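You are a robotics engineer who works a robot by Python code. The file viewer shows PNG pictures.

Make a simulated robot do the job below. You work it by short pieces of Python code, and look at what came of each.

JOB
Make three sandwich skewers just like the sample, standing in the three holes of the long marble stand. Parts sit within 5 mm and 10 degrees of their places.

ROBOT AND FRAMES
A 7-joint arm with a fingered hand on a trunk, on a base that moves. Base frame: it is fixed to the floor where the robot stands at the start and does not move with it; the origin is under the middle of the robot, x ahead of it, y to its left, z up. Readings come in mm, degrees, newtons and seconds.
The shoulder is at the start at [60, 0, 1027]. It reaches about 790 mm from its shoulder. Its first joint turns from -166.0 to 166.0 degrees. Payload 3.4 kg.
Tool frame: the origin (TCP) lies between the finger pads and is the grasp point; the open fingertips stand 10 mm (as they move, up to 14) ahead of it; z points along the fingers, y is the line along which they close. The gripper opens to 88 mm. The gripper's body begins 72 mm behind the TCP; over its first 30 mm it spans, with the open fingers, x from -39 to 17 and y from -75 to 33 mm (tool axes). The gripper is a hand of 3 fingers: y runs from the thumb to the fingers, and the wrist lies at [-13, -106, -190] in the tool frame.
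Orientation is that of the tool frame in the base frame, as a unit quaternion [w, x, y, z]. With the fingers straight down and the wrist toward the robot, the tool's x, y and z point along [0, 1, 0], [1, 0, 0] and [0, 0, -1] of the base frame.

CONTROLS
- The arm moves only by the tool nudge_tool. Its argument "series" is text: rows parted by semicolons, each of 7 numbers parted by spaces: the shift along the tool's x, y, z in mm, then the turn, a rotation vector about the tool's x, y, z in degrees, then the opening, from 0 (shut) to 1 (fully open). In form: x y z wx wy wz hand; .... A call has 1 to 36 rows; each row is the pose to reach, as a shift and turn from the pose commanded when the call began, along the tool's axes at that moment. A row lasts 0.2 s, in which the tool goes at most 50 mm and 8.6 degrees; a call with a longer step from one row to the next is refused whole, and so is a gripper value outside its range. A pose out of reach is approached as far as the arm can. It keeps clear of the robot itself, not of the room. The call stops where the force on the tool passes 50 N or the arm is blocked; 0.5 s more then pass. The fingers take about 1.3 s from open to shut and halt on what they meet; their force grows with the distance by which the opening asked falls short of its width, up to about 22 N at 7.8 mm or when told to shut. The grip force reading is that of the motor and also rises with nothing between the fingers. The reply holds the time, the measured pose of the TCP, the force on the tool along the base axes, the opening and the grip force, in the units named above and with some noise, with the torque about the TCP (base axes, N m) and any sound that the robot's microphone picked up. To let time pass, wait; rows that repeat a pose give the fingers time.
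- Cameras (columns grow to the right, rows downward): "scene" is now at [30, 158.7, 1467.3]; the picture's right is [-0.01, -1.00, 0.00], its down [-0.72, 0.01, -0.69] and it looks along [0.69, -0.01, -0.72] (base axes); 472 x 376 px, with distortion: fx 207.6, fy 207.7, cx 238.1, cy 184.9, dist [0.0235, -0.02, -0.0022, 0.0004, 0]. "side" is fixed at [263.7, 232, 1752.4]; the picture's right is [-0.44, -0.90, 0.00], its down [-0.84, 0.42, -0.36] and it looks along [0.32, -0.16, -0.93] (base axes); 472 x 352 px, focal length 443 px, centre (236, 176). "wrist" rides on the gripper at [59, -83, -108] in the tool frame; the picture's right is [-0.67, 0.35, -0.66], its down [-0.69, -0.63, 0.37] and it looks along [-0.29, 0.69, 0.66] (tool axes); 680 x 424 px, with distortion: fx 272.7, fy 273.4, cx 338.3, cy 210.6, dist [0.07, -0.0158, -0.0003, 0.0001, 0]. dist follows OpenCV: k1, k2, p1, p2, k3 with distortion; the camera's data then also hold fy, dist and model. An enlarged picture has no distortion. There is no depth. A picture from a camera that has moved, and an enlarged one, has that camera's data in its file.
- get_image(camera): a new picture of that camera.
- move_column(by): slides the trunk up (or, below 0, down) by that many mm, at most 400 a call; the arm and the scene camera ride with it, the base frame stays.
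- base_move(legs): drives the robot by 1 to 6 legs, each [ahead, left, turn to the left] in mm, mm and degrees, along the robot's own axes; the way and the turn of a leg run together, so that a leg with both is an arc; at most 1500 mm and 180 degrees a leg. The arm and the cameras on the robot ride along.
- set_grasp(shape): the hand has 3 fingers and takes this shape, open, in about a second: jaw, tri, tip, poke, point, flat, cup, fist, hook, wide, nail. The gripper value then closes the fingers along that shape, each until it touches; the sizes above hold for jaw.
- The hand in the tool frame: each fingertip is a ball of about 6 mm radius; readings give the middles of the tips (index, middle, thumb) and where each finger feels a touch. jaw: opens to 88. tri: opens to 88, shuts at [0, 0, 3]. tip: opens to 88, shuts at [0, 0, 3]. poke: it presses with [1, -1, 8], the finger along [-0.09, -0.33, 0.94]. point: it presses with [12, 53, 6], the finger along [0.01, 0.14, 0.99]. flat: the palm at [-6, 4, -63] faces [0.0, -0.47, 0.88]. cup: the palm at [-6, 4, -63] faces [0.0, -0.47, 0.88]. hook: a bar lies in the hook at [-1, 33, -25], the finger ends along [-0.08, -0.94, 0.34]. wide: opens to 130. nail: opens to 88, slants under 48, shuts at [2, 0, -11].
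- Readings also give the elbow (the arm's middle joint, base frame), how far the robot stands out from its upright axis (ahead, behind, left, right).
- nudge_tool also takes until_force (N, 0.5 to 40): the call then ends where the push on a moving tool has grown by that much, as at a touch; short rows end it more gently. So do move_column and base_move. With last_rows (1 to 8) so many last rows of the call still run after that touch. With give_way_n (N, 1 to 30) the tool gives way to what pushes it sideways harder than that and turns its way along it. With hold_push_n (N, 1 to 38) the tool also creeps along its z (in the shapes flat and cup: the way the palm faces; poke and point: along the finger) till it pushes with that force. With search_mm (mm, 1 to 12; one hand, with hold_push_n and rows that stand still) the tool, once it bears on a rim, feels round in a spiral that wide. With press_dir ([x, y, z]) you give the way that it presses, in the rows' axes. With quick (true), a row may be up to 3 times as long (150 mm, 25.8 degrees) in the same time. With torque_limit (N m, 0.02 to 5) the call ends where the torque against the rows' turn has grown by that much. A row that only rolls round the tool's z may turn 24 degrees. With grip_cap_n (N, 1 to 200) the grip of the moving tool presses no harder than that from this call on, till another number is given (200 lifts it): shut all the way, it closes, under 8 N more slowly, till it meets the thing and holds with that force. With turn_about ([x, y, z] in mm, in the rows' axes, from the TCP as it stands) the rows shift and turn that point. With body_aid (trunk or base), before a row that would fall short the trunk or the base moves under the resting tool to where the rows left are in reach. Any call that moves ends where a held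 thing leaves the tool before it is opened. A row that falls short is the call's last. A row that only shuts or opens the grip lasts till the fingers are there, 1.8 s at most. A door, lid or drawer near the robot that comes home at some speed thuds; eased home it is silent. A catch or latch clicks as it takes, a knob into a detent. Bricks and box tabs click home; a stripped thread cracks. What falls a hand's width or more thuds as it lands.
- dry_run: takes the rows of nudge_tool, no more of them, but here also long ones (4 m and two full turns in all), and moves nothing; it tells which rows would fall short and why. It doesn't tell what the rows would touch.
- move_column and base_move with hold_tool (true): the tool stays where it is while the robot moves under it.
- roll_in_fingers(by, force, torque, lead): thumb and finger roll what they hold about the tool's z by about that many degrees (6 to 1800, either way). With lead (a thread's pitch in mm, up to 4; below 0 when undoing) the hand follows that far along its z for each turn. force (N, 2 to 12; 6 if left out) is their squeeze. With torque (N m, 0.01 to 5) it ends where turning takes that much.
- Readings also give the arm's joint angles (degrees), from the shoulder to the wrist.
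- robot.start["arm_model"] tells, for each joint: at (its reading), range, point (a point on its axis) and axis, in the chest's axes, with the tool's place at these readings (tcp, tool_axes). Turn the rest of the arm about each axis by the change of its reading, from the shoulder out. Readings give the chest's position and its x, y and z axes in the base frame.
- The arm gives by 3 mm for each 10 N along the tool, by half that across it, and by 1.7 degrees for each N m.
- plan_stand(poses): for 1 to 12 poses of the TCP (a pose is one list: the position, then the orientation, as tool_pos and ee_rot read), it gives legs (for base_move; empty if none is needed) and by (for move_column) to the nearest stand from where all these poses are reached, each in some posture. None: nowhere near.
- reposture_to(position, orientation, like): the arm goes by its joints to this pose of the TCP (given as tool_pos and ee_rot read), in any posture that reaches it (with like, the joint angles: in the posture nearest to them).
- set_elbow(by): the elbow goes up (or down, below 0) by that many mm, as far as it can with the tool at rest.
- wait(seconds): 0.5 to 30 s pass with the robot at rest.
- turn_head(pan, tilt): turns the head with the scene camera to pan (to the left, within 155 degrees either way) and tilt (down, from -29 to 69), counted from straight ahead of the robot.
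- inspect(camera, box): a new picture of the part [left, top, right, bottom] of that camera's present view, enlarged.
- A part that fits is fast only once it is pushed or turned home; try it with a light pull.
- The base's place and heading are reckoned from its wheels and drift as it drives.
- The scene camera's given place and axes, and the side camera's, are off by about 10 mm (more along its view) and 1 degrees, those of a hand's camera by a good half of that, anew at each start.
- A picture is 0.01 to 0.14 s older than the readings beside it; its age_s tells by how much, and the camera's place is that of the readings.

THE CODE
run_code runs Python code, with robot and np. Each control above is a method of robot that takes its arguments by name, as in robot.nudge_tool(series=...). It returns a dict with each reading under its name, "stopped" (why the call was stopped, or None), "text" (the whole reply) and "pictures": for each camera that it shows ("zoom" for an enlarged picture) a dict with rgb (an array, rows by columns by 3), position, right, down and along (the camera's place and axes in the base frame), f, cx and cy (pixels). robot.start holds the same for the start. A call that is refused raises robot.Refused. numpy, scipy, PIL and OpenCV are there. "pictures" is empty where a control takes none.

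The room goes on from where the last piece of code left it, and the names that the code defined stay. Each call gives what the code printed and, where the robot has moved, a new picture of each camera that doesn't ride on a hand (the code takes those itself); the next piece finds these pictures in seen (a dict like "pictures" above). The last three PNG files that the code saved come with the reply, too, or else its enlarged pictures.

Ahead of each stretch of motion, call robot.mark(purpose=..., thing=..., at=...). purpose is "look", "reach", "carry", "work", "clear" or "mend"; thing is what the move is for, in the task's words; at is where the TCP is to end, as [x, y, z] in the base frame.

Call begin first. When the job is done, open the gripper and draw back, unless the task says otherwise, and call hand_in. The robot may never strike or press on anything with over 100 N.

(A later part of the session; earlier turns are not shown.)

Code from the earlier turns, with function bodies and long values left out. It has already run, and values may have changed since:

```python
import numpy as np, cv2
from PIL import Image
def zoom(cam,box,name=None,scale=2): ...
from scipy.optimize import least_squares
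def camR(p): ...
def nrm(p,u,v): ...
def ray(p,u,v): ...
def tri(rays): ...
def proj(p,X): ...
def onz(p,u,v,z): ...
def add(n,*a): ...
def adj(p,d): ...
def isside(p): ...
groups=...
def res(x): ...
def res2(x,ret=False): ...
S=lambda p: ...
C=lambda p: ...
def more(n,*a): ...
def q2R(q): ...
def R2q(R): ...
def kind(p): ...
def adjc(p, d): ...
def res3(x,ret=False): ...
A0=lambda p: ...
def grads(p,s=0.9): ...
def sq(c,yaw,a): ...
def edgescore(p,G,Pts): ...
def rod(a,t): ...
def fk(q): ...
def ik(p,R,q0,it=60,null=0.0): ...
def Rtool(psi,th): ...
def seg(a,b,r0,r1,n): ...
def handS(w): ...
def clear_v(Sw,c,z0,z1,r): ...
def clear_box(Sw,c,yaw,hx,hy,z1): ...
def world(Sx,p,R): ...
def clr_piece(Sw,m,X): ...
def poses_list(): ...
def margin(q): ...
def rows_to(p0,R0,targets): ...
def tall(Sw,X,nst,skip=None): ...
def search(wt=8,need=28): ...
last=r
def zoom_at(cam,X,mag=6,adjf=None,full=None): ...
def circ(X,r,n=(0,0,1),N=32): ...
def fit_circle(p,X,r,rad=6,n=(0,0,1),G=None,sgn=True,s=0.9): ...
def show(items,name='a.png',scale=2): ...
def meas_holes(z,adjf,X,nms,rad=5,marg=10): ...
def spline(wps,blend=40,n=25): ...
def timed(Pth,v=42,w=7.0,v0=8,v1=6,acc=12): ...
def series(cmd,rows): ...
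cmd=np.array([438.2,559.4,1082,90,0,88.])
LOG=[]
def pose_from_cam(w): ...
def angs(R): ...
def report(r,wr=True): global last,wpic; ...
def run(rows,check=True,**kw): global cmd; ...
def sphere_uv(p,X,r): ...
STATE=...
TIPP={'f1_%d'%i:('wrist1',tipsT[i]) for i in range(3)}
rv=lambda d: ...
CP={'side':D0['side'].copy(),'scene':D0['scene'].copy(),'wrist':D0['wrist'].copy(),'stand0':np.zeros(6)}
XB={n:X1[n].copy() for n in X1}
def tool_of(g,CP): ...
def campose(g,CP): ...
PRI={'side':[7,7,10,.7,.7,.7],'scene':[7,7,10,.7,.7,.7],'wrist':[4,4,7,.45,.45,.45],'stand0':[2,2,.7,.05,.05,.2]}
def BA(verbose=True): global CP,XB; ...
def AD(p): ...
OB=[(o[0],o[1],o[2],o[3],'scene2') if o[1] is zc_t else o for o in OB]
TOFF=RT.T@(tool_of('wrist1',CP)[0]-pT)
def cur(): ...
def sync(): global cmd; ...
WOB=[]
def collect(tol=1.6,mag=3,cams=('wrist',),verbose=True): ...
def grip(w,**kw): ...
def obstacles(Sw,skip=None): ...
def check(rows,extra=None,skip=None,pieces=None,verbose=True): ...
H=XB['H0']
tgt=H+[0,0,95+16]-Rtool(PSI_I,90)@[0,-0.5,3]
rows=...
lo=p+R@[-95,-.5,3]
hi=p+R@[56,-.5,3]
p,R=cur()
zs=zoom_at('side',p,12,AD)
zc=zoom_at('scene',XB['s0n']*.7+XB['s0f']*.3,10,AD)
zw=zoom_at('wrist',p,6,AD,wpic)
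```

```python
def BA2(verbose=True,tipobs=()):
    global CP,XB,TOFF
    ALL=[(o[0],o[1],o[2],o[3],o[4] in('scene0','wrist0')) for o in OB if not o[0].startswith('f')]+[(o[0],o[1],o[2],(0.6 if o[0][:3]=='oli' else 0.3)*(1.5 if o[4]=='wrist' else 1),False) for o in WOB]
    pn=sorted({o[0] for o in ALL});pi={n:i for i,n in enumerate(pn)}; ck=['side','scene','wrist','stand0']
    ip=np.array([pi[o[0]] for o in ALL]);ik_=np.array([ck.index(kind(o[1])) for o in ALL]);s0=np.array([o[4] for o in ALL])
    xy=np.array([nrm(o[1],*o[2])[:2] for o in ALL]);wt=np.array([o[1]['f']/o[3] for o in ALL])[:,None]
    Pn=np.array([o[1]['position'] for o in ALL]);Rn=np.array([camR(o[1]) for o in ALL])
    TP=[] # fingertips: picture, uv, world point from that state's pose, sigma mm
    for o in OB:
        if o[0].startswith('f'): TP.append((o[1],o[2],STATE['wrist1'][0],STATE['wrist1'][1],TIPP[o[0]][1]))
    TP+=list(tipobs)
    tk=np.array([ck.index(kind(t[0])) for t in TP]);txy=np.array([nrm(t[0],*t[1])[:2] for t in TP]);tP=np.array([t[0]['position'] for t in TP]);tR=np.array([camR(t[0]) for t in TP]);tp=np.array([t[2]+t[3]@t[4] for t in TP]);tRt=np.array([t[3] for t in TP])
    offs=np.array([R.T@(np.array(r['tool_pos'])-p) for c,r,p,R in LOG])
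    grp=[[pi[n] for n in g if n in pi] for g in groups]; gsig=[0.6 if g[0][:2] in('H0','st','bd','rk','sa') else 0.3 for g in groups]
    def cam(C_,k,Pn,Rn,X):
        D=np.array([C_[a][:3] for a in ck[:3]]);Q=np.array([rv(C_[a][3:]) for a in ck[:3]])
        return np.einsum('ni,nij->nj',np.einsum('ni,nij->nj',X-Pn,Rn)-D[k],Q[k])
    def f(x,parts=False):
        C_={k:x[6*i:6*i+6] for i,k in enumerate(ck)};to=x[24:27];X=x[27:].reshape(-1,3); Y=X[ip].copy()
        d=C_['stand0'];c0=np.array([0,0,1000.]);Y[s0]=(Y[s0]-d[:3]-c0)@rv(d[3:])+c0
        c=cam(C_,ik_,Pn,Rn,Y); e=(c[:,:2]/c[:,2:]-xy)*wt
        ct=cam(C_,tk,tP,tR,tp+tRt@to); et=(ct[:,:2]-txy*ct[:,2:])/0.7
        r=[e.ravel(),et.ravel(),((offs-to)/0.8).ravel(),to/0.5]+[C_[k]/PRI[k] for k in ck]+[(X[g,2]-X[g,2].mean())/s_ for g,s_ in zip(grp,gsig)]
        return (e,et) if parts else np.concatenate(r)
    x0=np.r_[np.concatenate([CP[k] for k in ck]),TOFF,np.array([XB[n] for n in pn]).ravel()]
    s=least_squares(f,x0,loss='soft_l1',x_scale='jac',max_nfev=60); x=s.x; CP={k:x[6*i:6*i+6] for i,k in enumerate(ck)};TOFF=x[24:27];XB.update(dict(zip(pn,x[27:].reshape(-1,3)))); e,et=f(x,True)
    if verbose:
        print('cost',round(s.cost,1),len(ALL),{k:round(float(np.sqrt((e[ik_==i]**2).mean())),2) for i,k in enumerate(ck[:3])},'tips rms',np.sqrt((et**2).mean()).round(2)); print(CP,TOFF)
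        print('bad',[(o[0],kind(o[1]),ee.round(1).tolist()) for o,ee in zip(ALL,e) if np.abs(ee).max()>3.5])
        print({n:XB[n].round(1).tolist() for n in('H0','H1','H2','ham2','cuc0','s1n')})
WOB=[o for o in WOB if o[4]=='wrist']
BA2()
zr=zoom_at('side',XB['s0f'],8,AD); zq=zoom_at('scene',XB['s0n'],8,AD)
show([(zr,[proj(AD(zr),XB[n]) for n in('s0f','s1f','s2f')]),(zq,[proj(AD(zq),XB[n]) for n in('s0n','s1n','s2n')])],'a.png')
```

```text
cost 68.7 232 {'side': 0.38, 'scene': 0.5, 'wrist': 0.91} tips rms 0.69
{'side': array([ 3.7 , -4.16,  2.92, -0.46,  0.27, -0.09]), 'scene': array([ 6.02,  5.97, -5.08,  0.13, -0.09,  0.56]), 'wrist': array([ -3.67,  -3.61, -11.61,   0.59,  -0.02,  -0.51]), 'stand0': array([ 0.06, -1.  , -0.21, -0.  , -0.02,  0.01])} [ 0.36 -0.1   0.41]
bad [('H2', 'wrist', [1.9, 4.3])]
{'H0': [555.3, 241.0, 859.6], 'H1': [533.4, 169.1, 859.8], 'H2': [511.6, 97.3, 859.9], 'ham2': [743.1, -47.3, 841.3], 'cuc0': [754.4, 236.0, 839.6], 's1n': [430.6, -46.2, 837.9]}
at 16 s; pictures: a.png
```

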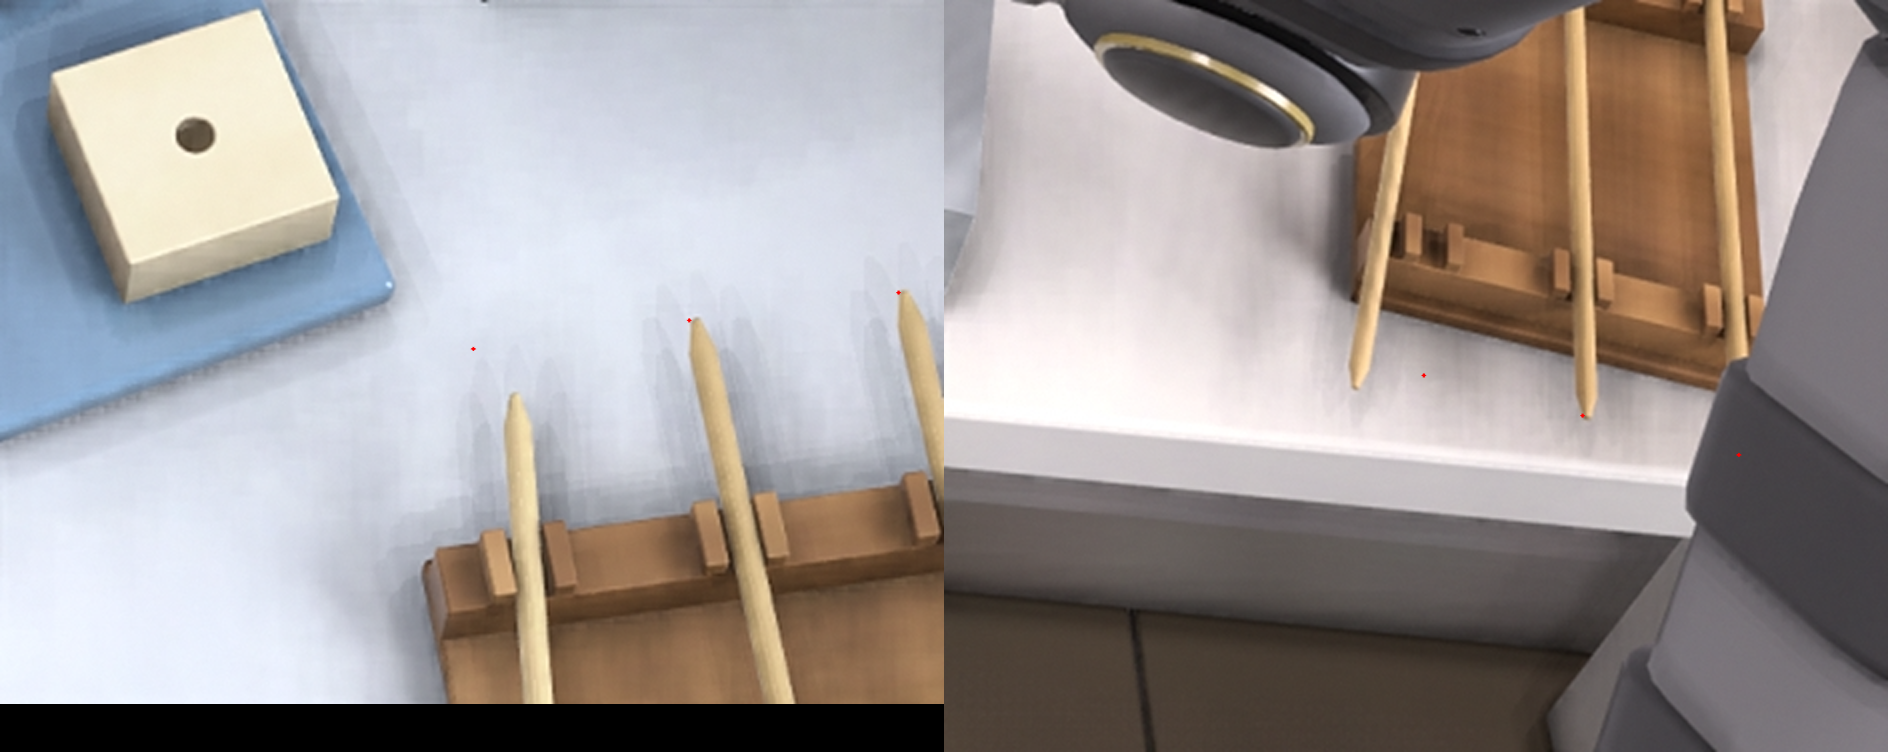

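```python
ZS=837.8
SK={0:(onz(AD(zq),411/2,388/2,ZS),onz(AD(zr),515/2,393/2,ZS)),1:(onz(AD(zq),(1588-944)/2,418/2,ZS),onz(AD(zr),697/2,318/2,ZS))}
for k,(a,b) in SK.items(): print(k,a,b,np.linalg.norm(a-b),np.degrees(np.arctan2(*(a-b)[1::-1])))
g=SK[0][0]*0.59+SK[0][1]*0.41; d=SK[0][0]-SK[0][1]; psk=np.degrees(np.arctan2(d[1],d[0]))
robot.mark(purpose='mend',thing='skewer',at=[float(g[0]),float(g[1]),833.])
r=robot.set_grasp(shape='nail'); cmd[5]=88; report(r); sync()
rows=timed(spline([cmd,[525,120,985,118,45,45],[g[0],g[1],905,psk,0,12],[g[0],g[1],858,psk,0,12]],blend=[120,30]),v=42,w=7.5)
check(rows,pieces=''); run(rows)
p,R=cur(); tp=[p+R@np.array(t) for t in last['fingertips']]; c=(tp[0]+tp[2])/2
zs=zoom_at('side',c,8,AD); zc=zoom_at('scene',c,8,AD); zw=zoom_at('wrist',c,4,AD,wpic)
show([(z,[sphere_uv(AD(z),t,6) for t in tp]) for z in(zs,zc)],'a.png'); show([(zw,[sphere_uv(AD(zw),t,6) for t in tp])],'b.png')
```

```text
0 [437.84  -1.74 837.8 ] [574.41 -65.12 837.8 ] 150.55373775488837 155.1041436748248
1 [430.06 -47.11 837.8 ] [573.16 -93.78 837.8 ] 150.52330305449945 161.93686638588713
stop: None | t 16.5 cmd [555.64 238.3  971.79  95.    90.    88.  ] 
 meas [554.3 239.4 971.2] [95.04 89.88  0.22] cam [554.99 238.34 971.03] [95.19 90.07  0.01] 
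 F [1.0, -0.5, 0.1] w 79.6 gf 0.1 tips [[0.5, 45.9, 2.7], [-6.7, -4.9, -36.9], [-0.3, -45.6, 3.1]] 
 q [28.6, 34.4, 14.4, 121.7, 100.8, 76.7, -67.7] elbow [304.4, 46.7, 1224.6] chest [85.2, 127.5, 1026.7]
n 19 clear {('hand', 'stand'): (53, 0), ('hand', 'table'): (28, 18), ('hand', 'rack'): (6, 18)} 
 q_end [  39.   29.   -0.  104.   41.   64. -128.    0.] min margin [125.  85. 133.  25.  65.  37.  44.] max e 0.0
stop: None | t 22.3 cmd [493.84 -27.73 858.   155.1    0.    12.  ] 
 meas [495.1 -27.2 858.8] [155.18  -0.02  -0.11] cam [495.6  -28.42 859.49] [154.92   0.04  -0.19] 
 F [0.2, -0.1, 0.8] w 12.7 gf 0.0 tips [[1.8, 11.5, -10.2], [-7.6, -2.0, -38.6], [1.9, -13.1, -12.1]] 
 q [39.1, 29.5, 0.4, 103.7, 40.4, 63.7, -127.8] elbow [266.6, 26.2, 1235.4] chest [85.1, 127.3, 1026.7]
  >> joints allow a turn about the tool's z of: [80.0, -130.0]
at 22 s; pictures: scene, side, a.png, b.png
```

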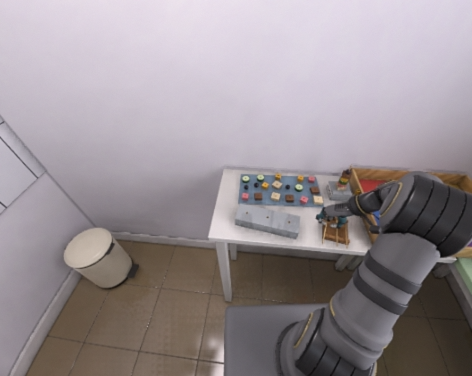

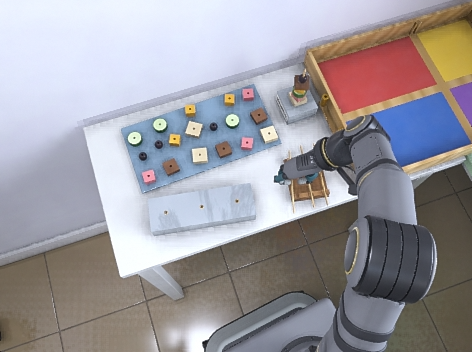

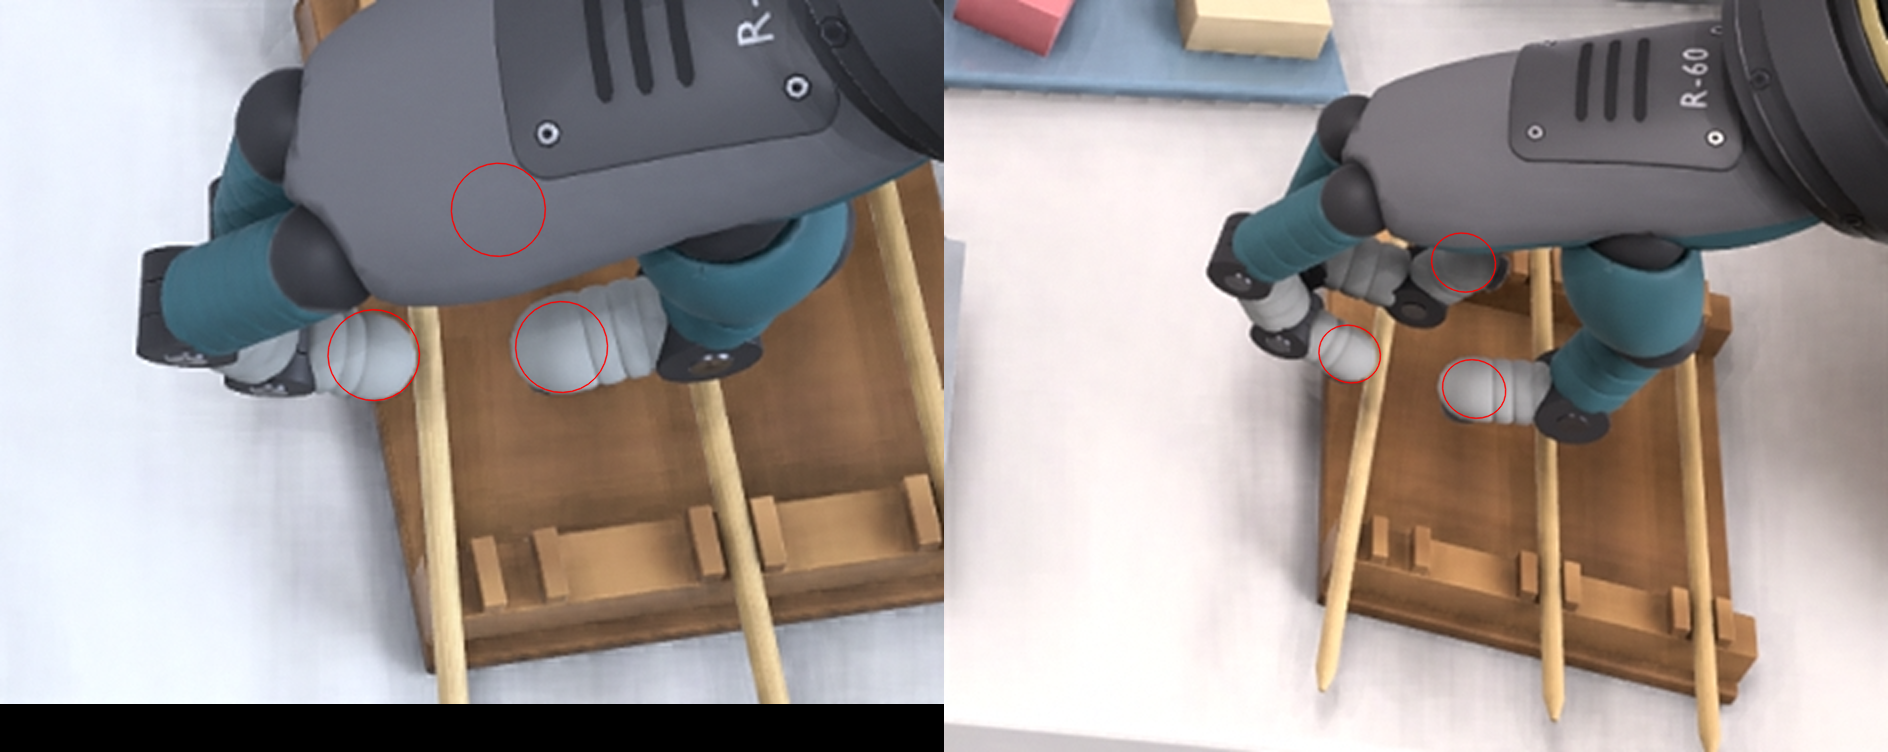

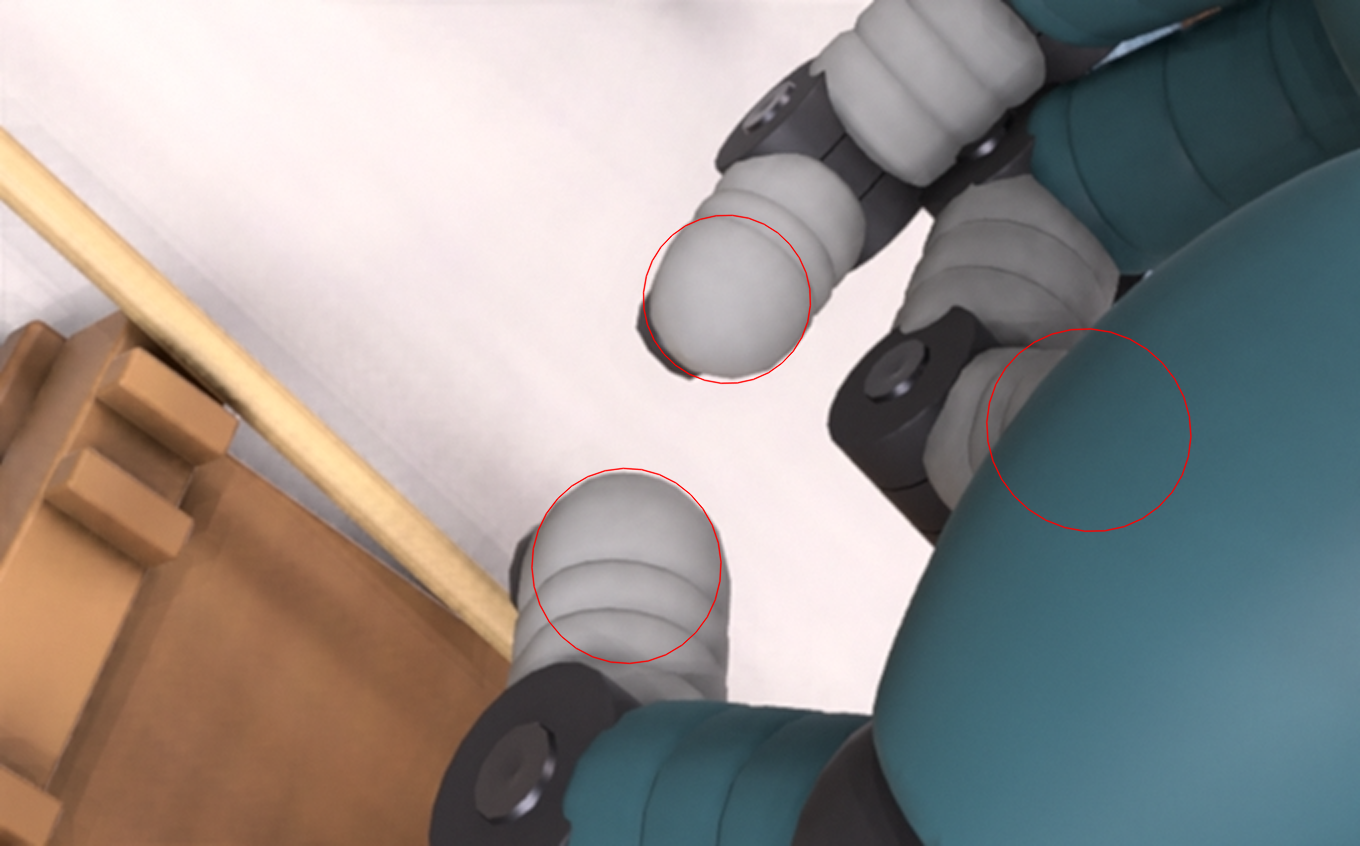

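```python
def t3(*a):
    X,e=tri([ray(AD(z),u/2,v/2) for z,u,v in a]); return X,np.round(e,2)
p,R=cur()
for nm,a in {'thumbIP':((zs,714,362),(zc,629,424),(zw,515,772)),'indexDIP':((zs,263,386),(zc,328,344),(zw,768,105)),'thumb':((zs,559,347),(zc,527,389),(zw,627,566)),'index':((zs,373,355),(zc,405,353),(zw,730,298))}.items():
    X,e=t3(*a); print(nm,R.T@(X-p),e)
zs2=zoom_at('side',c,16,AD); zc2_=zoom_at('scene',c,16,AD); zw2=zoom_at('wrist',c,7,AD,wpic)
show([(zs2,[]),(zc2_,[])],'a.png'); show([(zw2,[])],'b.png')
zw3=zoom_at('wrist',SK[0][0]*.6+SK[1][0]*.4,2.5,AD,wpic); show([(zw3,[proj(AD(zw3),np.array([s[0],s[0]*.5+s[1]*.5])) for s in SK.values()])],'c.png')
o=collect()
```

```text
thumbIP [  6.03 -31.96 -16.48] [0.26 0.24 0.04]
indexDIP [  6.66  26.88 -12.  ] [0.36 0.45 0.22]
thumb [  1.62 -12.75 -11.53] [0.12 0.13 0.12]
index [  1.75  11.64 -10.37] [0.08 0.05 0.06]
landmarks {'w:H0': [0.7, 0.1], 'w:H1': [0.5, -0.0], 'w:H2': [0.4, -0.0], 'w:ham0': [0.8, 0.3], 'w:oli0': [1.0, 0.4], 'w:brn0': [0.8, 0.4], 'w:cuc0': [0.9, 0.7], 'w:oli1': [0.7, 0.7], 'w:brn2': [1.0, 1.2], 'w:wht2': [0.7, 0.9]}
at 22 s; pictures: a.png, b.png, c.png
```

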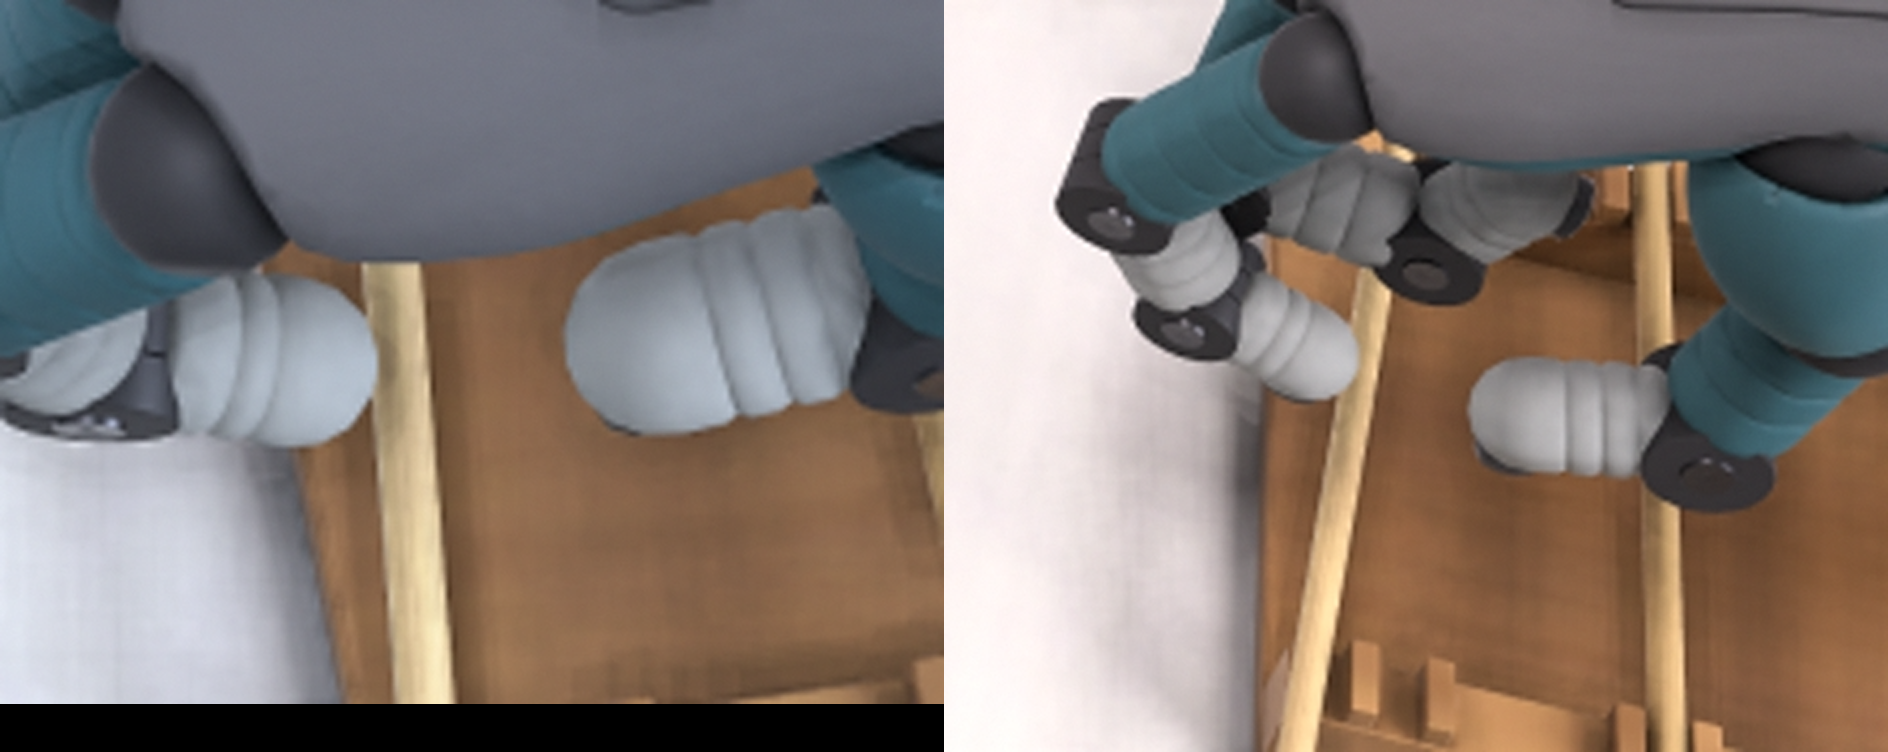

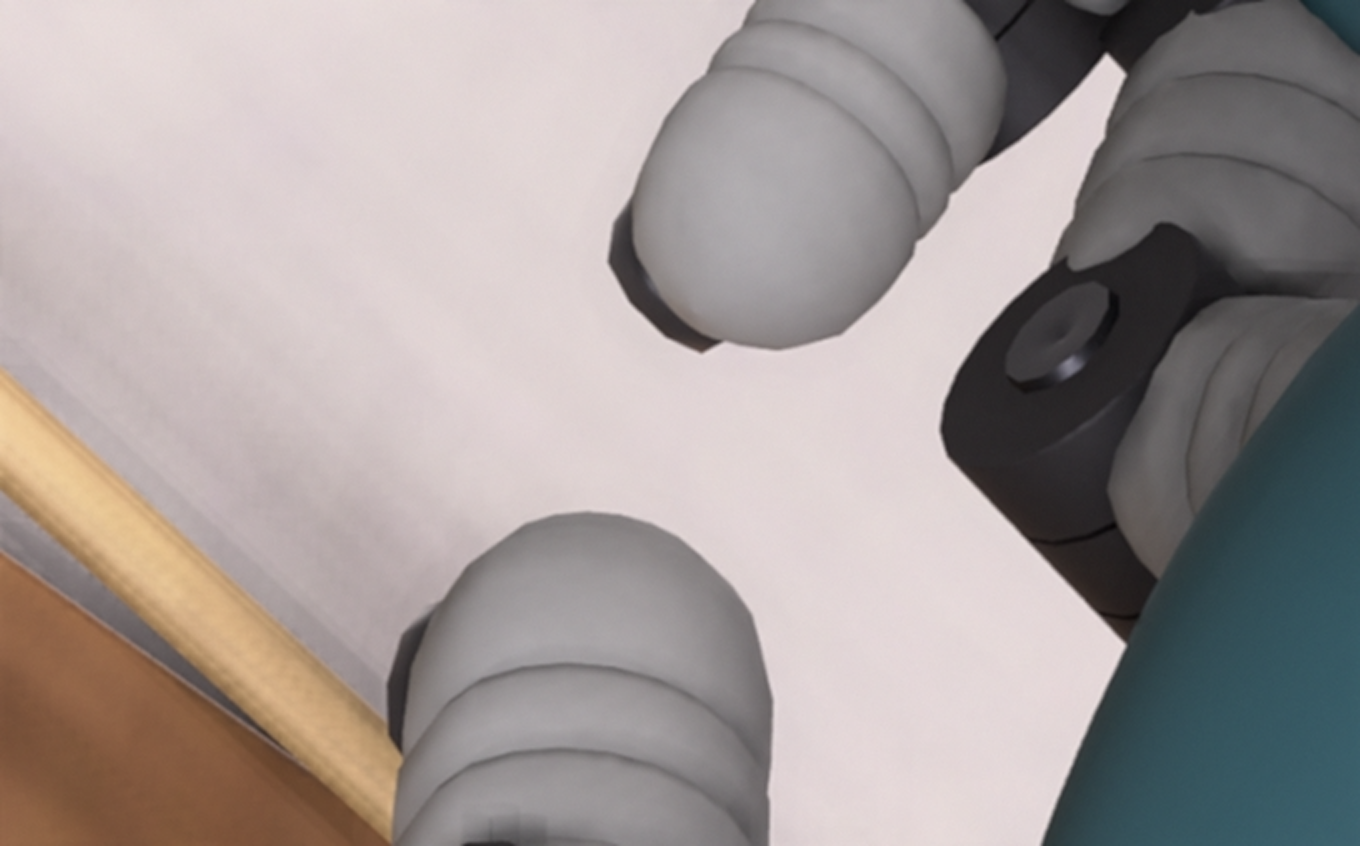

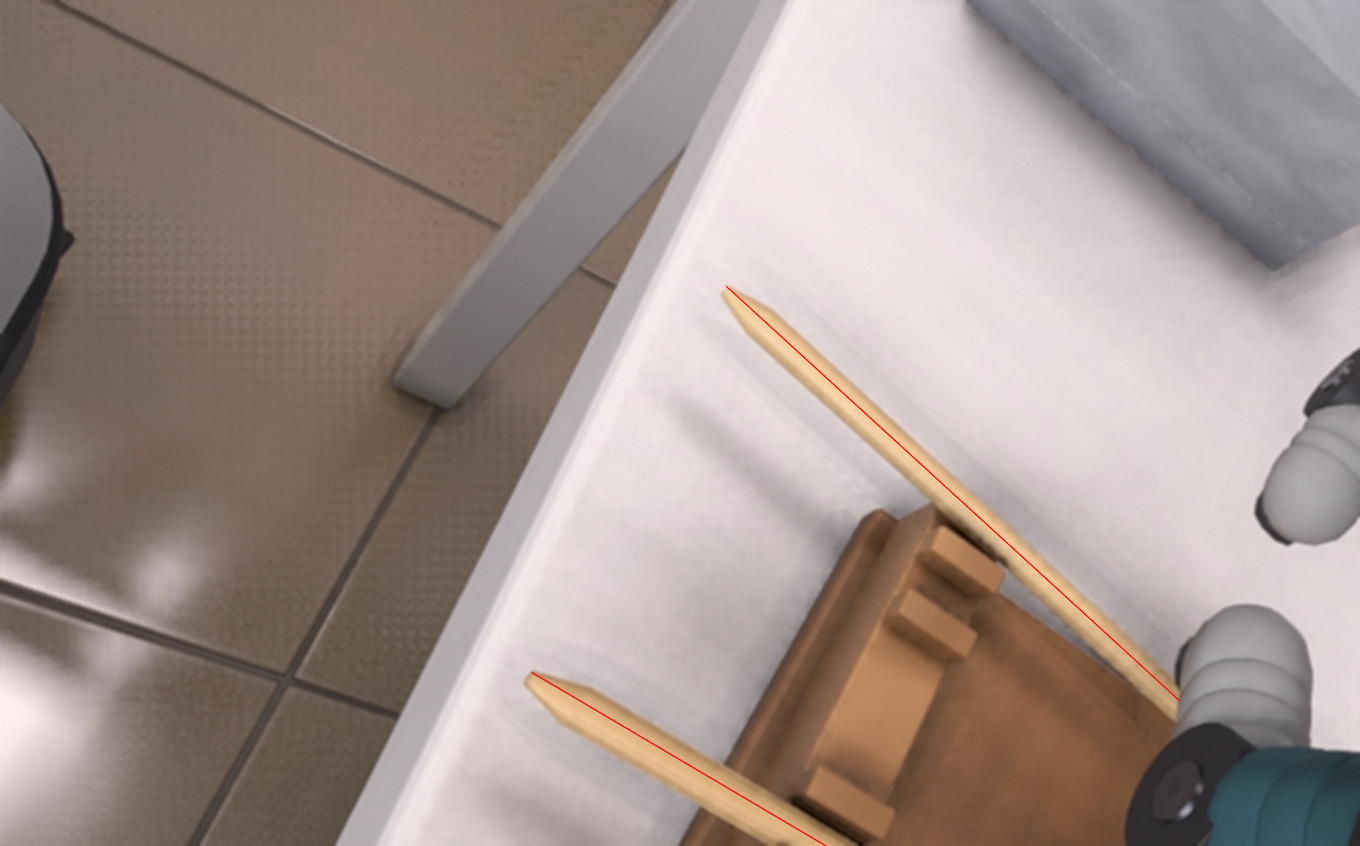

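```python
pr,Rr=pose_from_cam(wpic); T_=np.array(last['fingertips'])
TIPOBS=[(z,np.array([u,v])/2,pr,Rr,T_[i]) for z,u,v,i in[(zs,559,347,2),(zc,527,389,2),(zw,627,566,2),(zs,373,355,0),(zc,405,353,0),(zw,730,298,0)]]
BA2(tipobs=TIPOBS)
ZS=XB['s1n'][2]; print(ZS)
SK={0:(onz(AD(zq),411/2,388/2,ZS),onz(AD(zr),515/2,393/2,ZS)),1:(onz(AD(zq),(1588-944)/2,418/2,ZS),onz(AD(zr),697/2,318/2,ZS))}
print(tri([ray(AD(zq),411/2,388/2),ray(AD(zw3),725/2,290/2)]),tri([ray(AD(zq),644/2,418/2),ray(AD(zw3),529/2,678/2)]),SK[0][0])
sync()
PIN=np.array([1.8,-0.5,-7.0])
gp=SK[0][0]*0.63+SK[0][1]*0.37; d=SK[0][0]-SK[0][1]; psk=np.degrees(np.arctan2(d[1],d[0])); g=gp-Rtool(psk,0)@PIN; print(cmd,g,psk)
rows=timed(spline([cmd,[g[0],g[1],846,psk,0,12],[*g,psk,0,12]],blend=8),v=10,v1=3,acc=5)
run(rows,until_force=3)
p,R=cur(); print('skewer in tool',R.T@(gp-p))
zw=zoom_at('wrist',gp,4,AD,wpic); zs=zoom_at('side',gp,8,AD); zc=zoom_at('scene',gp,8,AD)
show([(zw,[])],'a.png');show([(zs,[]),(zc,[])],'b.png')
```

```text
cost 112.6 242 {'side': 0.39, 'scene': 0.5, 'wrist': 1.64} tips rms 0.5
{'side': array([ 4.94, -2.76,  2.  , -0.38,  0.22, -0.09]), 'scene': array([ 6.09,  6.8 , -6.04,  0.18, -0.08,  0.54]), 'wrist': array([ -4.06,  -3.63, -12.28,   0.56,   0.01,  -0.57]), 'stand0': array([-0.04, -1.18, -0.32,  0.02, -0.03,  0.01])} [ 0.46 -0.38  0.49]
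bad [('H2', 'wrist', [2.6, 4.4]), ('brn2', 'wrist', [-6.2, -7.2]), ('wht2', 'wrist', [-4.5, -6.3])]
{'H0': [554.9, 240.7, 859.7], 'H1': [533.0, 168.7, 859.9], 'H2': [511.1, 96.9, 860.1], 'ham2': [742.9, -47.7, 841.7], 'cuc0': [754.3, 235.8, 839.8], 's1n': [430.1, -46.7, 838.1]}
838.0583477412798
(array([437.5 ,  -2.39, 837.55]), [np.float64(0.10113121210549732), np.float64(0.10113121210557453)]) (array([429.71, -47.88, 837.47]), [np.float64(0.15788514722732025), np.float64(0.15788514722738733)]) [437.35  -2.16 838.06]
[495.02 -28.57 859.   155.1    0.    12.  ] [489.77 -25.93 831.06] 155.10654233756188
stop: None | t 24.3 cmd [489.77 -25.93 831.06 155.11   0.    12.  ] 
 meas [490.9 -24.5 830.2] [155.18  -0.02  -0.11] cam [491.97 -25.49 830.96] [154.94   0.16  -0.19] 
 F [1.0, -0.5, -0.2] w 12.7 gf 0.1 tips [[1.8, 11.5, -10.2], [-7.6, -2.0, -38.6], [1.9, -13.1, -12.1]] 
 q [39.6, 32.5, 1.0, 105.5, 41.7, 59.9, -131.1] elbow [273.9, 18.8, 1224.9] chest [85.1, 127.3, 1026.7]
  >> joints allow a turn about the tool's z of: [70.0, -130.0]
skewer in tool [ 3.17 -1.48 -7.57]
at 24 s; pictures: scene, side, a.png, b.png
```

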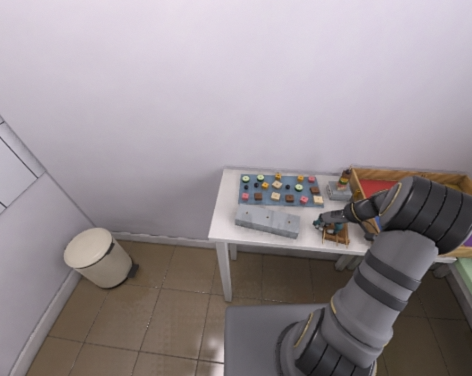

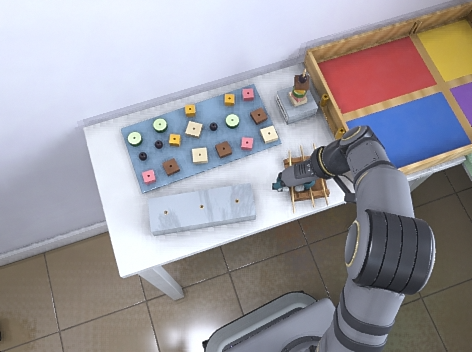

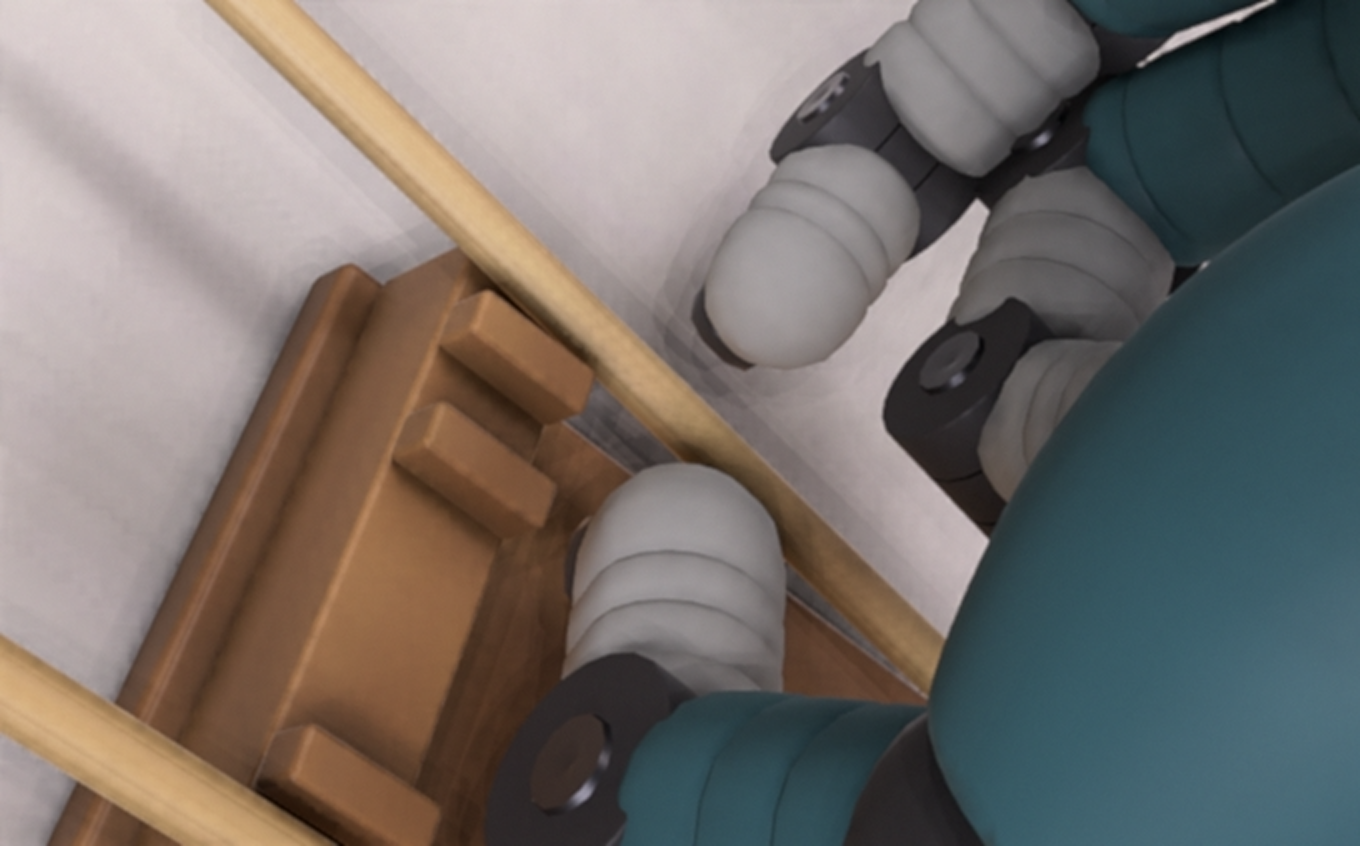

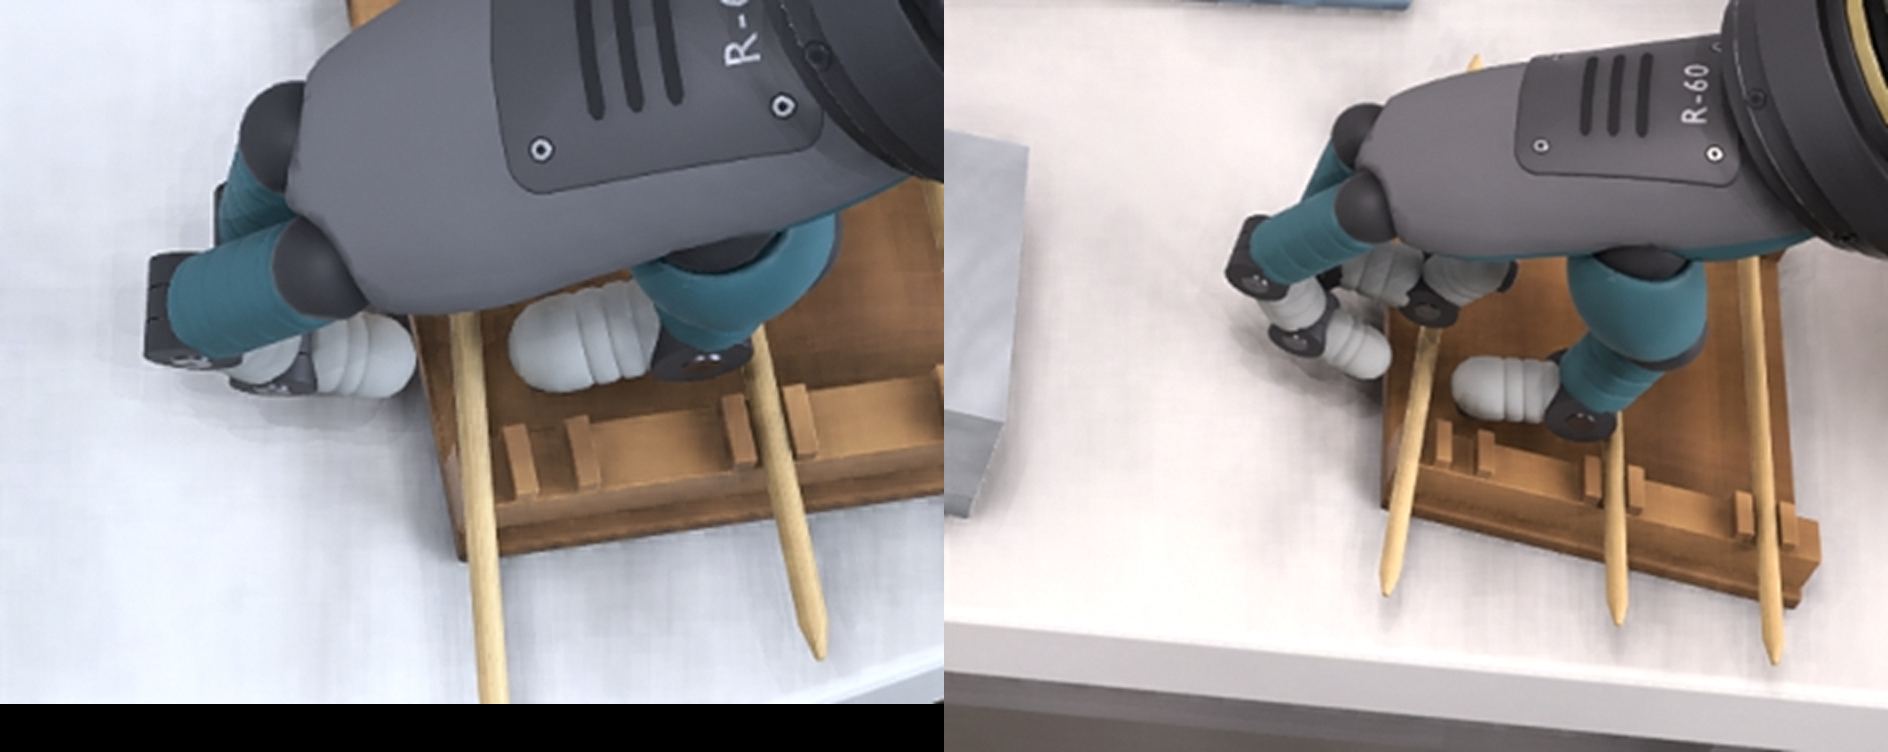

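```python
robot.mark(purpose='reach',thing='skewer',at=[float(v) for v in g])
grip(0,grip_cap_n=4.5)
zw=zoom_at('wrist',gp,4,AD,wpic); zs=zoom_at('side',gp,8,AD); zc=zoom_at('scene',gp,8,AD); zw_closed=zw
show([(zw,[])],'a.png');show([(zs,[]),(zc,[])],'b.png')
```

```text
stop: None | t 25.6 cmd [489.77 -25.93 831.06 155.11   0.     0.  ] 
 meas [489.9 -24.8 829.9] [155.18  -0.02  -0.11] cam [489.71 -24.5  830.57] [154.93   0.1   -0.15] 
 F [1.0, -0.2, -0.7] w 0.2 gf 4.5 tips [[2.9, 2.7, -11.7], [-6.5, -3.4, -43.8], [2.0, -6.9, -12.4]] 
 q [39.7, 32.5, 1.0, 105.6, 41.7, 59.9, -131.2] elbow [273.9, 18.8, 1224.9] chest [85.1, 127.3, 1026.7]
  >> mean force: [0.25, -0.01, 0.47]
  >> touch: [[2.8, -0.2, -9.5], -, [2.2, -3.7, -9.5]]
  >> joints allow a turn about the tool's z of: [70.0, -130.0]
at 26 s; pictures: scene, side, a.png, b.png
```

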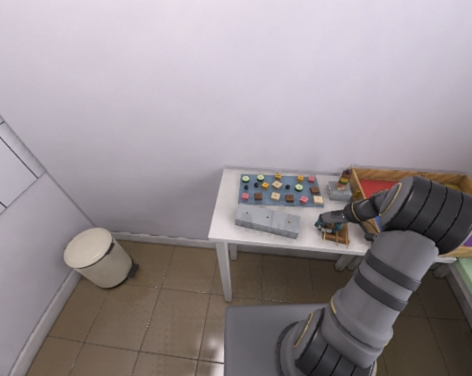

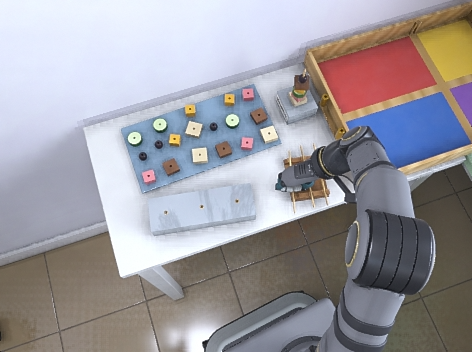

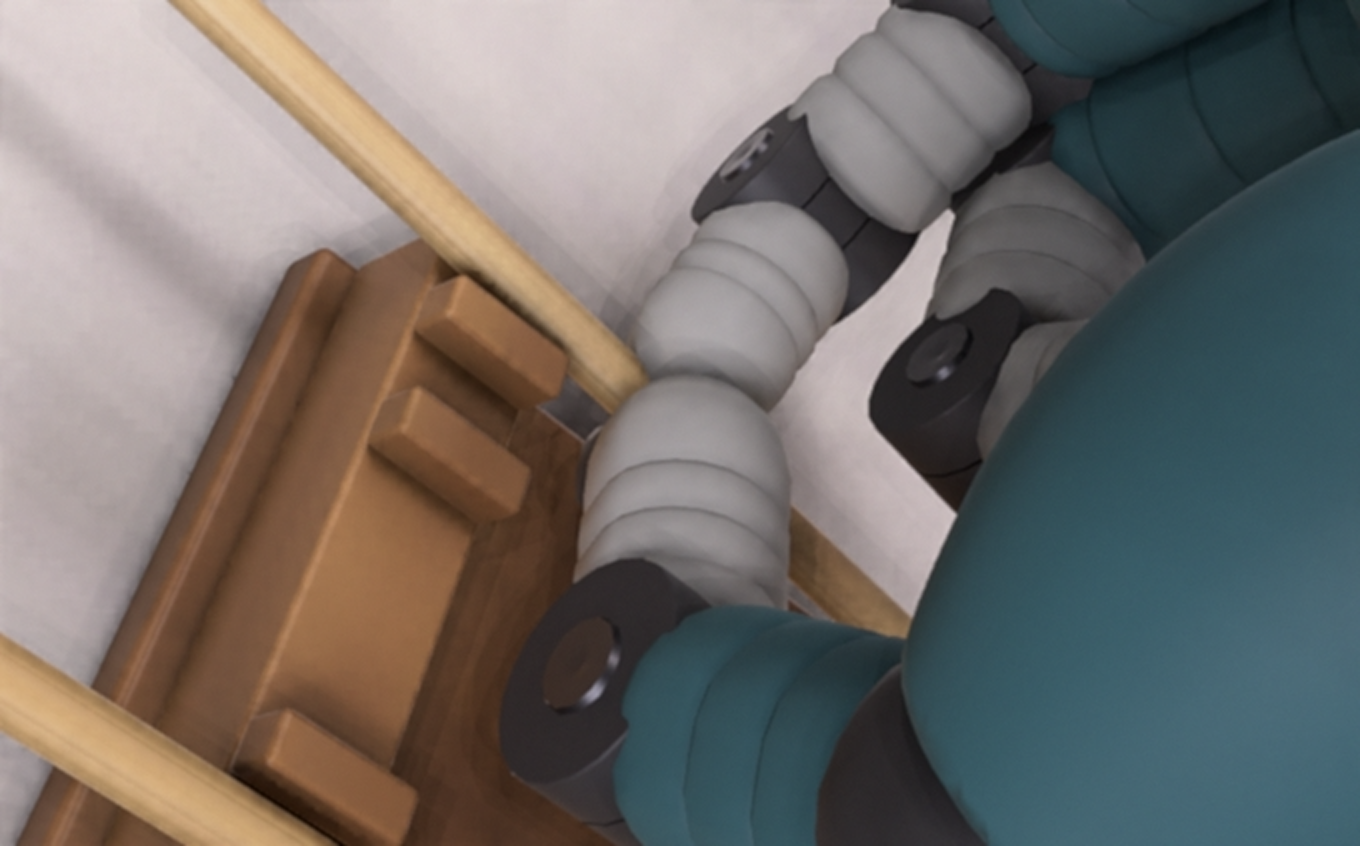

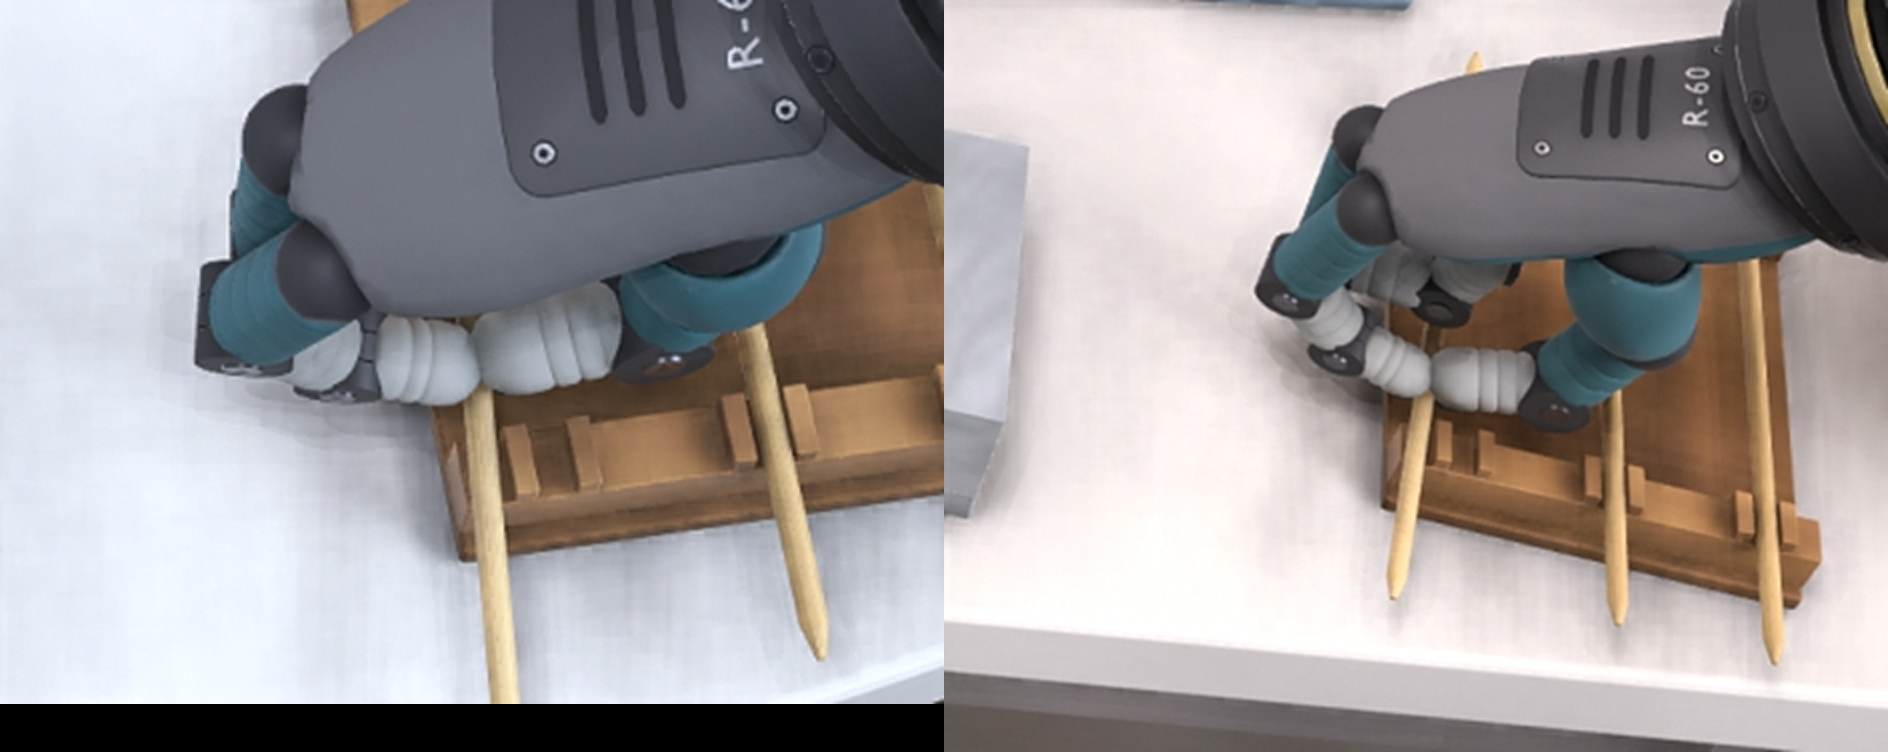

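```python
robot.mark(purpose='carry',thing='skewer',at=[553,248,924])
def rel(*ds):
    return np.array([cmd+np.r_[d,np.zeros(6-len(d))] for d in ds])
run(rel([0,0,2],[0,0,6],[0,0,11],[0,0,14]))
p,R=cur(); gq=p+R@PIN
zw=zoom_at('wrist',gq+R@[20,0,0],2.5,AD,wpic); zs=zoom_at('side',gq,5,AD); zc=zoom_at('scene',gq,6,AD)
ends=np.array([p+R@(PIN+[56,0,0]),p+R@(PIN+[-95,0,0])])
show([(zw,[proj(AD(zw),ends)])],'a.png');show([(z,[proj(AD(z),e) for e in ends]) for z in(zs,zc)],'b.png')
```

```text
stop: None | t 26.9 cmd [489.77 -25.93 845.06 155.11   0.     0.  ] 
 meas [489.3 -24.8 843.6] [155.18  -0.02  -0.11] cam [490.22 -25.48 844.98] [154.92   0.18  -0.23] 
 F [0.3, -0.7, -1.3] w 0.2 gf 5.0 tips [[4.6, 3.7, -11.6], [-7.3, -2.7, -46.8], [2.0, -5.4, -11.7]] 
 q [39.6, 30.6, 0.8, 105.4, 41.0, 61.4, -129.7] elbow [270.1, 24.3, 1234.7] chest [85.1, 127.3, 1026.7]
  >> touch: [[2.7, -0.7, -8.4], -, [1.7, -2.3, -7.4]]
  >> joints allow a turn about the tool's z of: [80.0, -130.0]
at 27 s; pictures: scene, side, a.png, b.png
```

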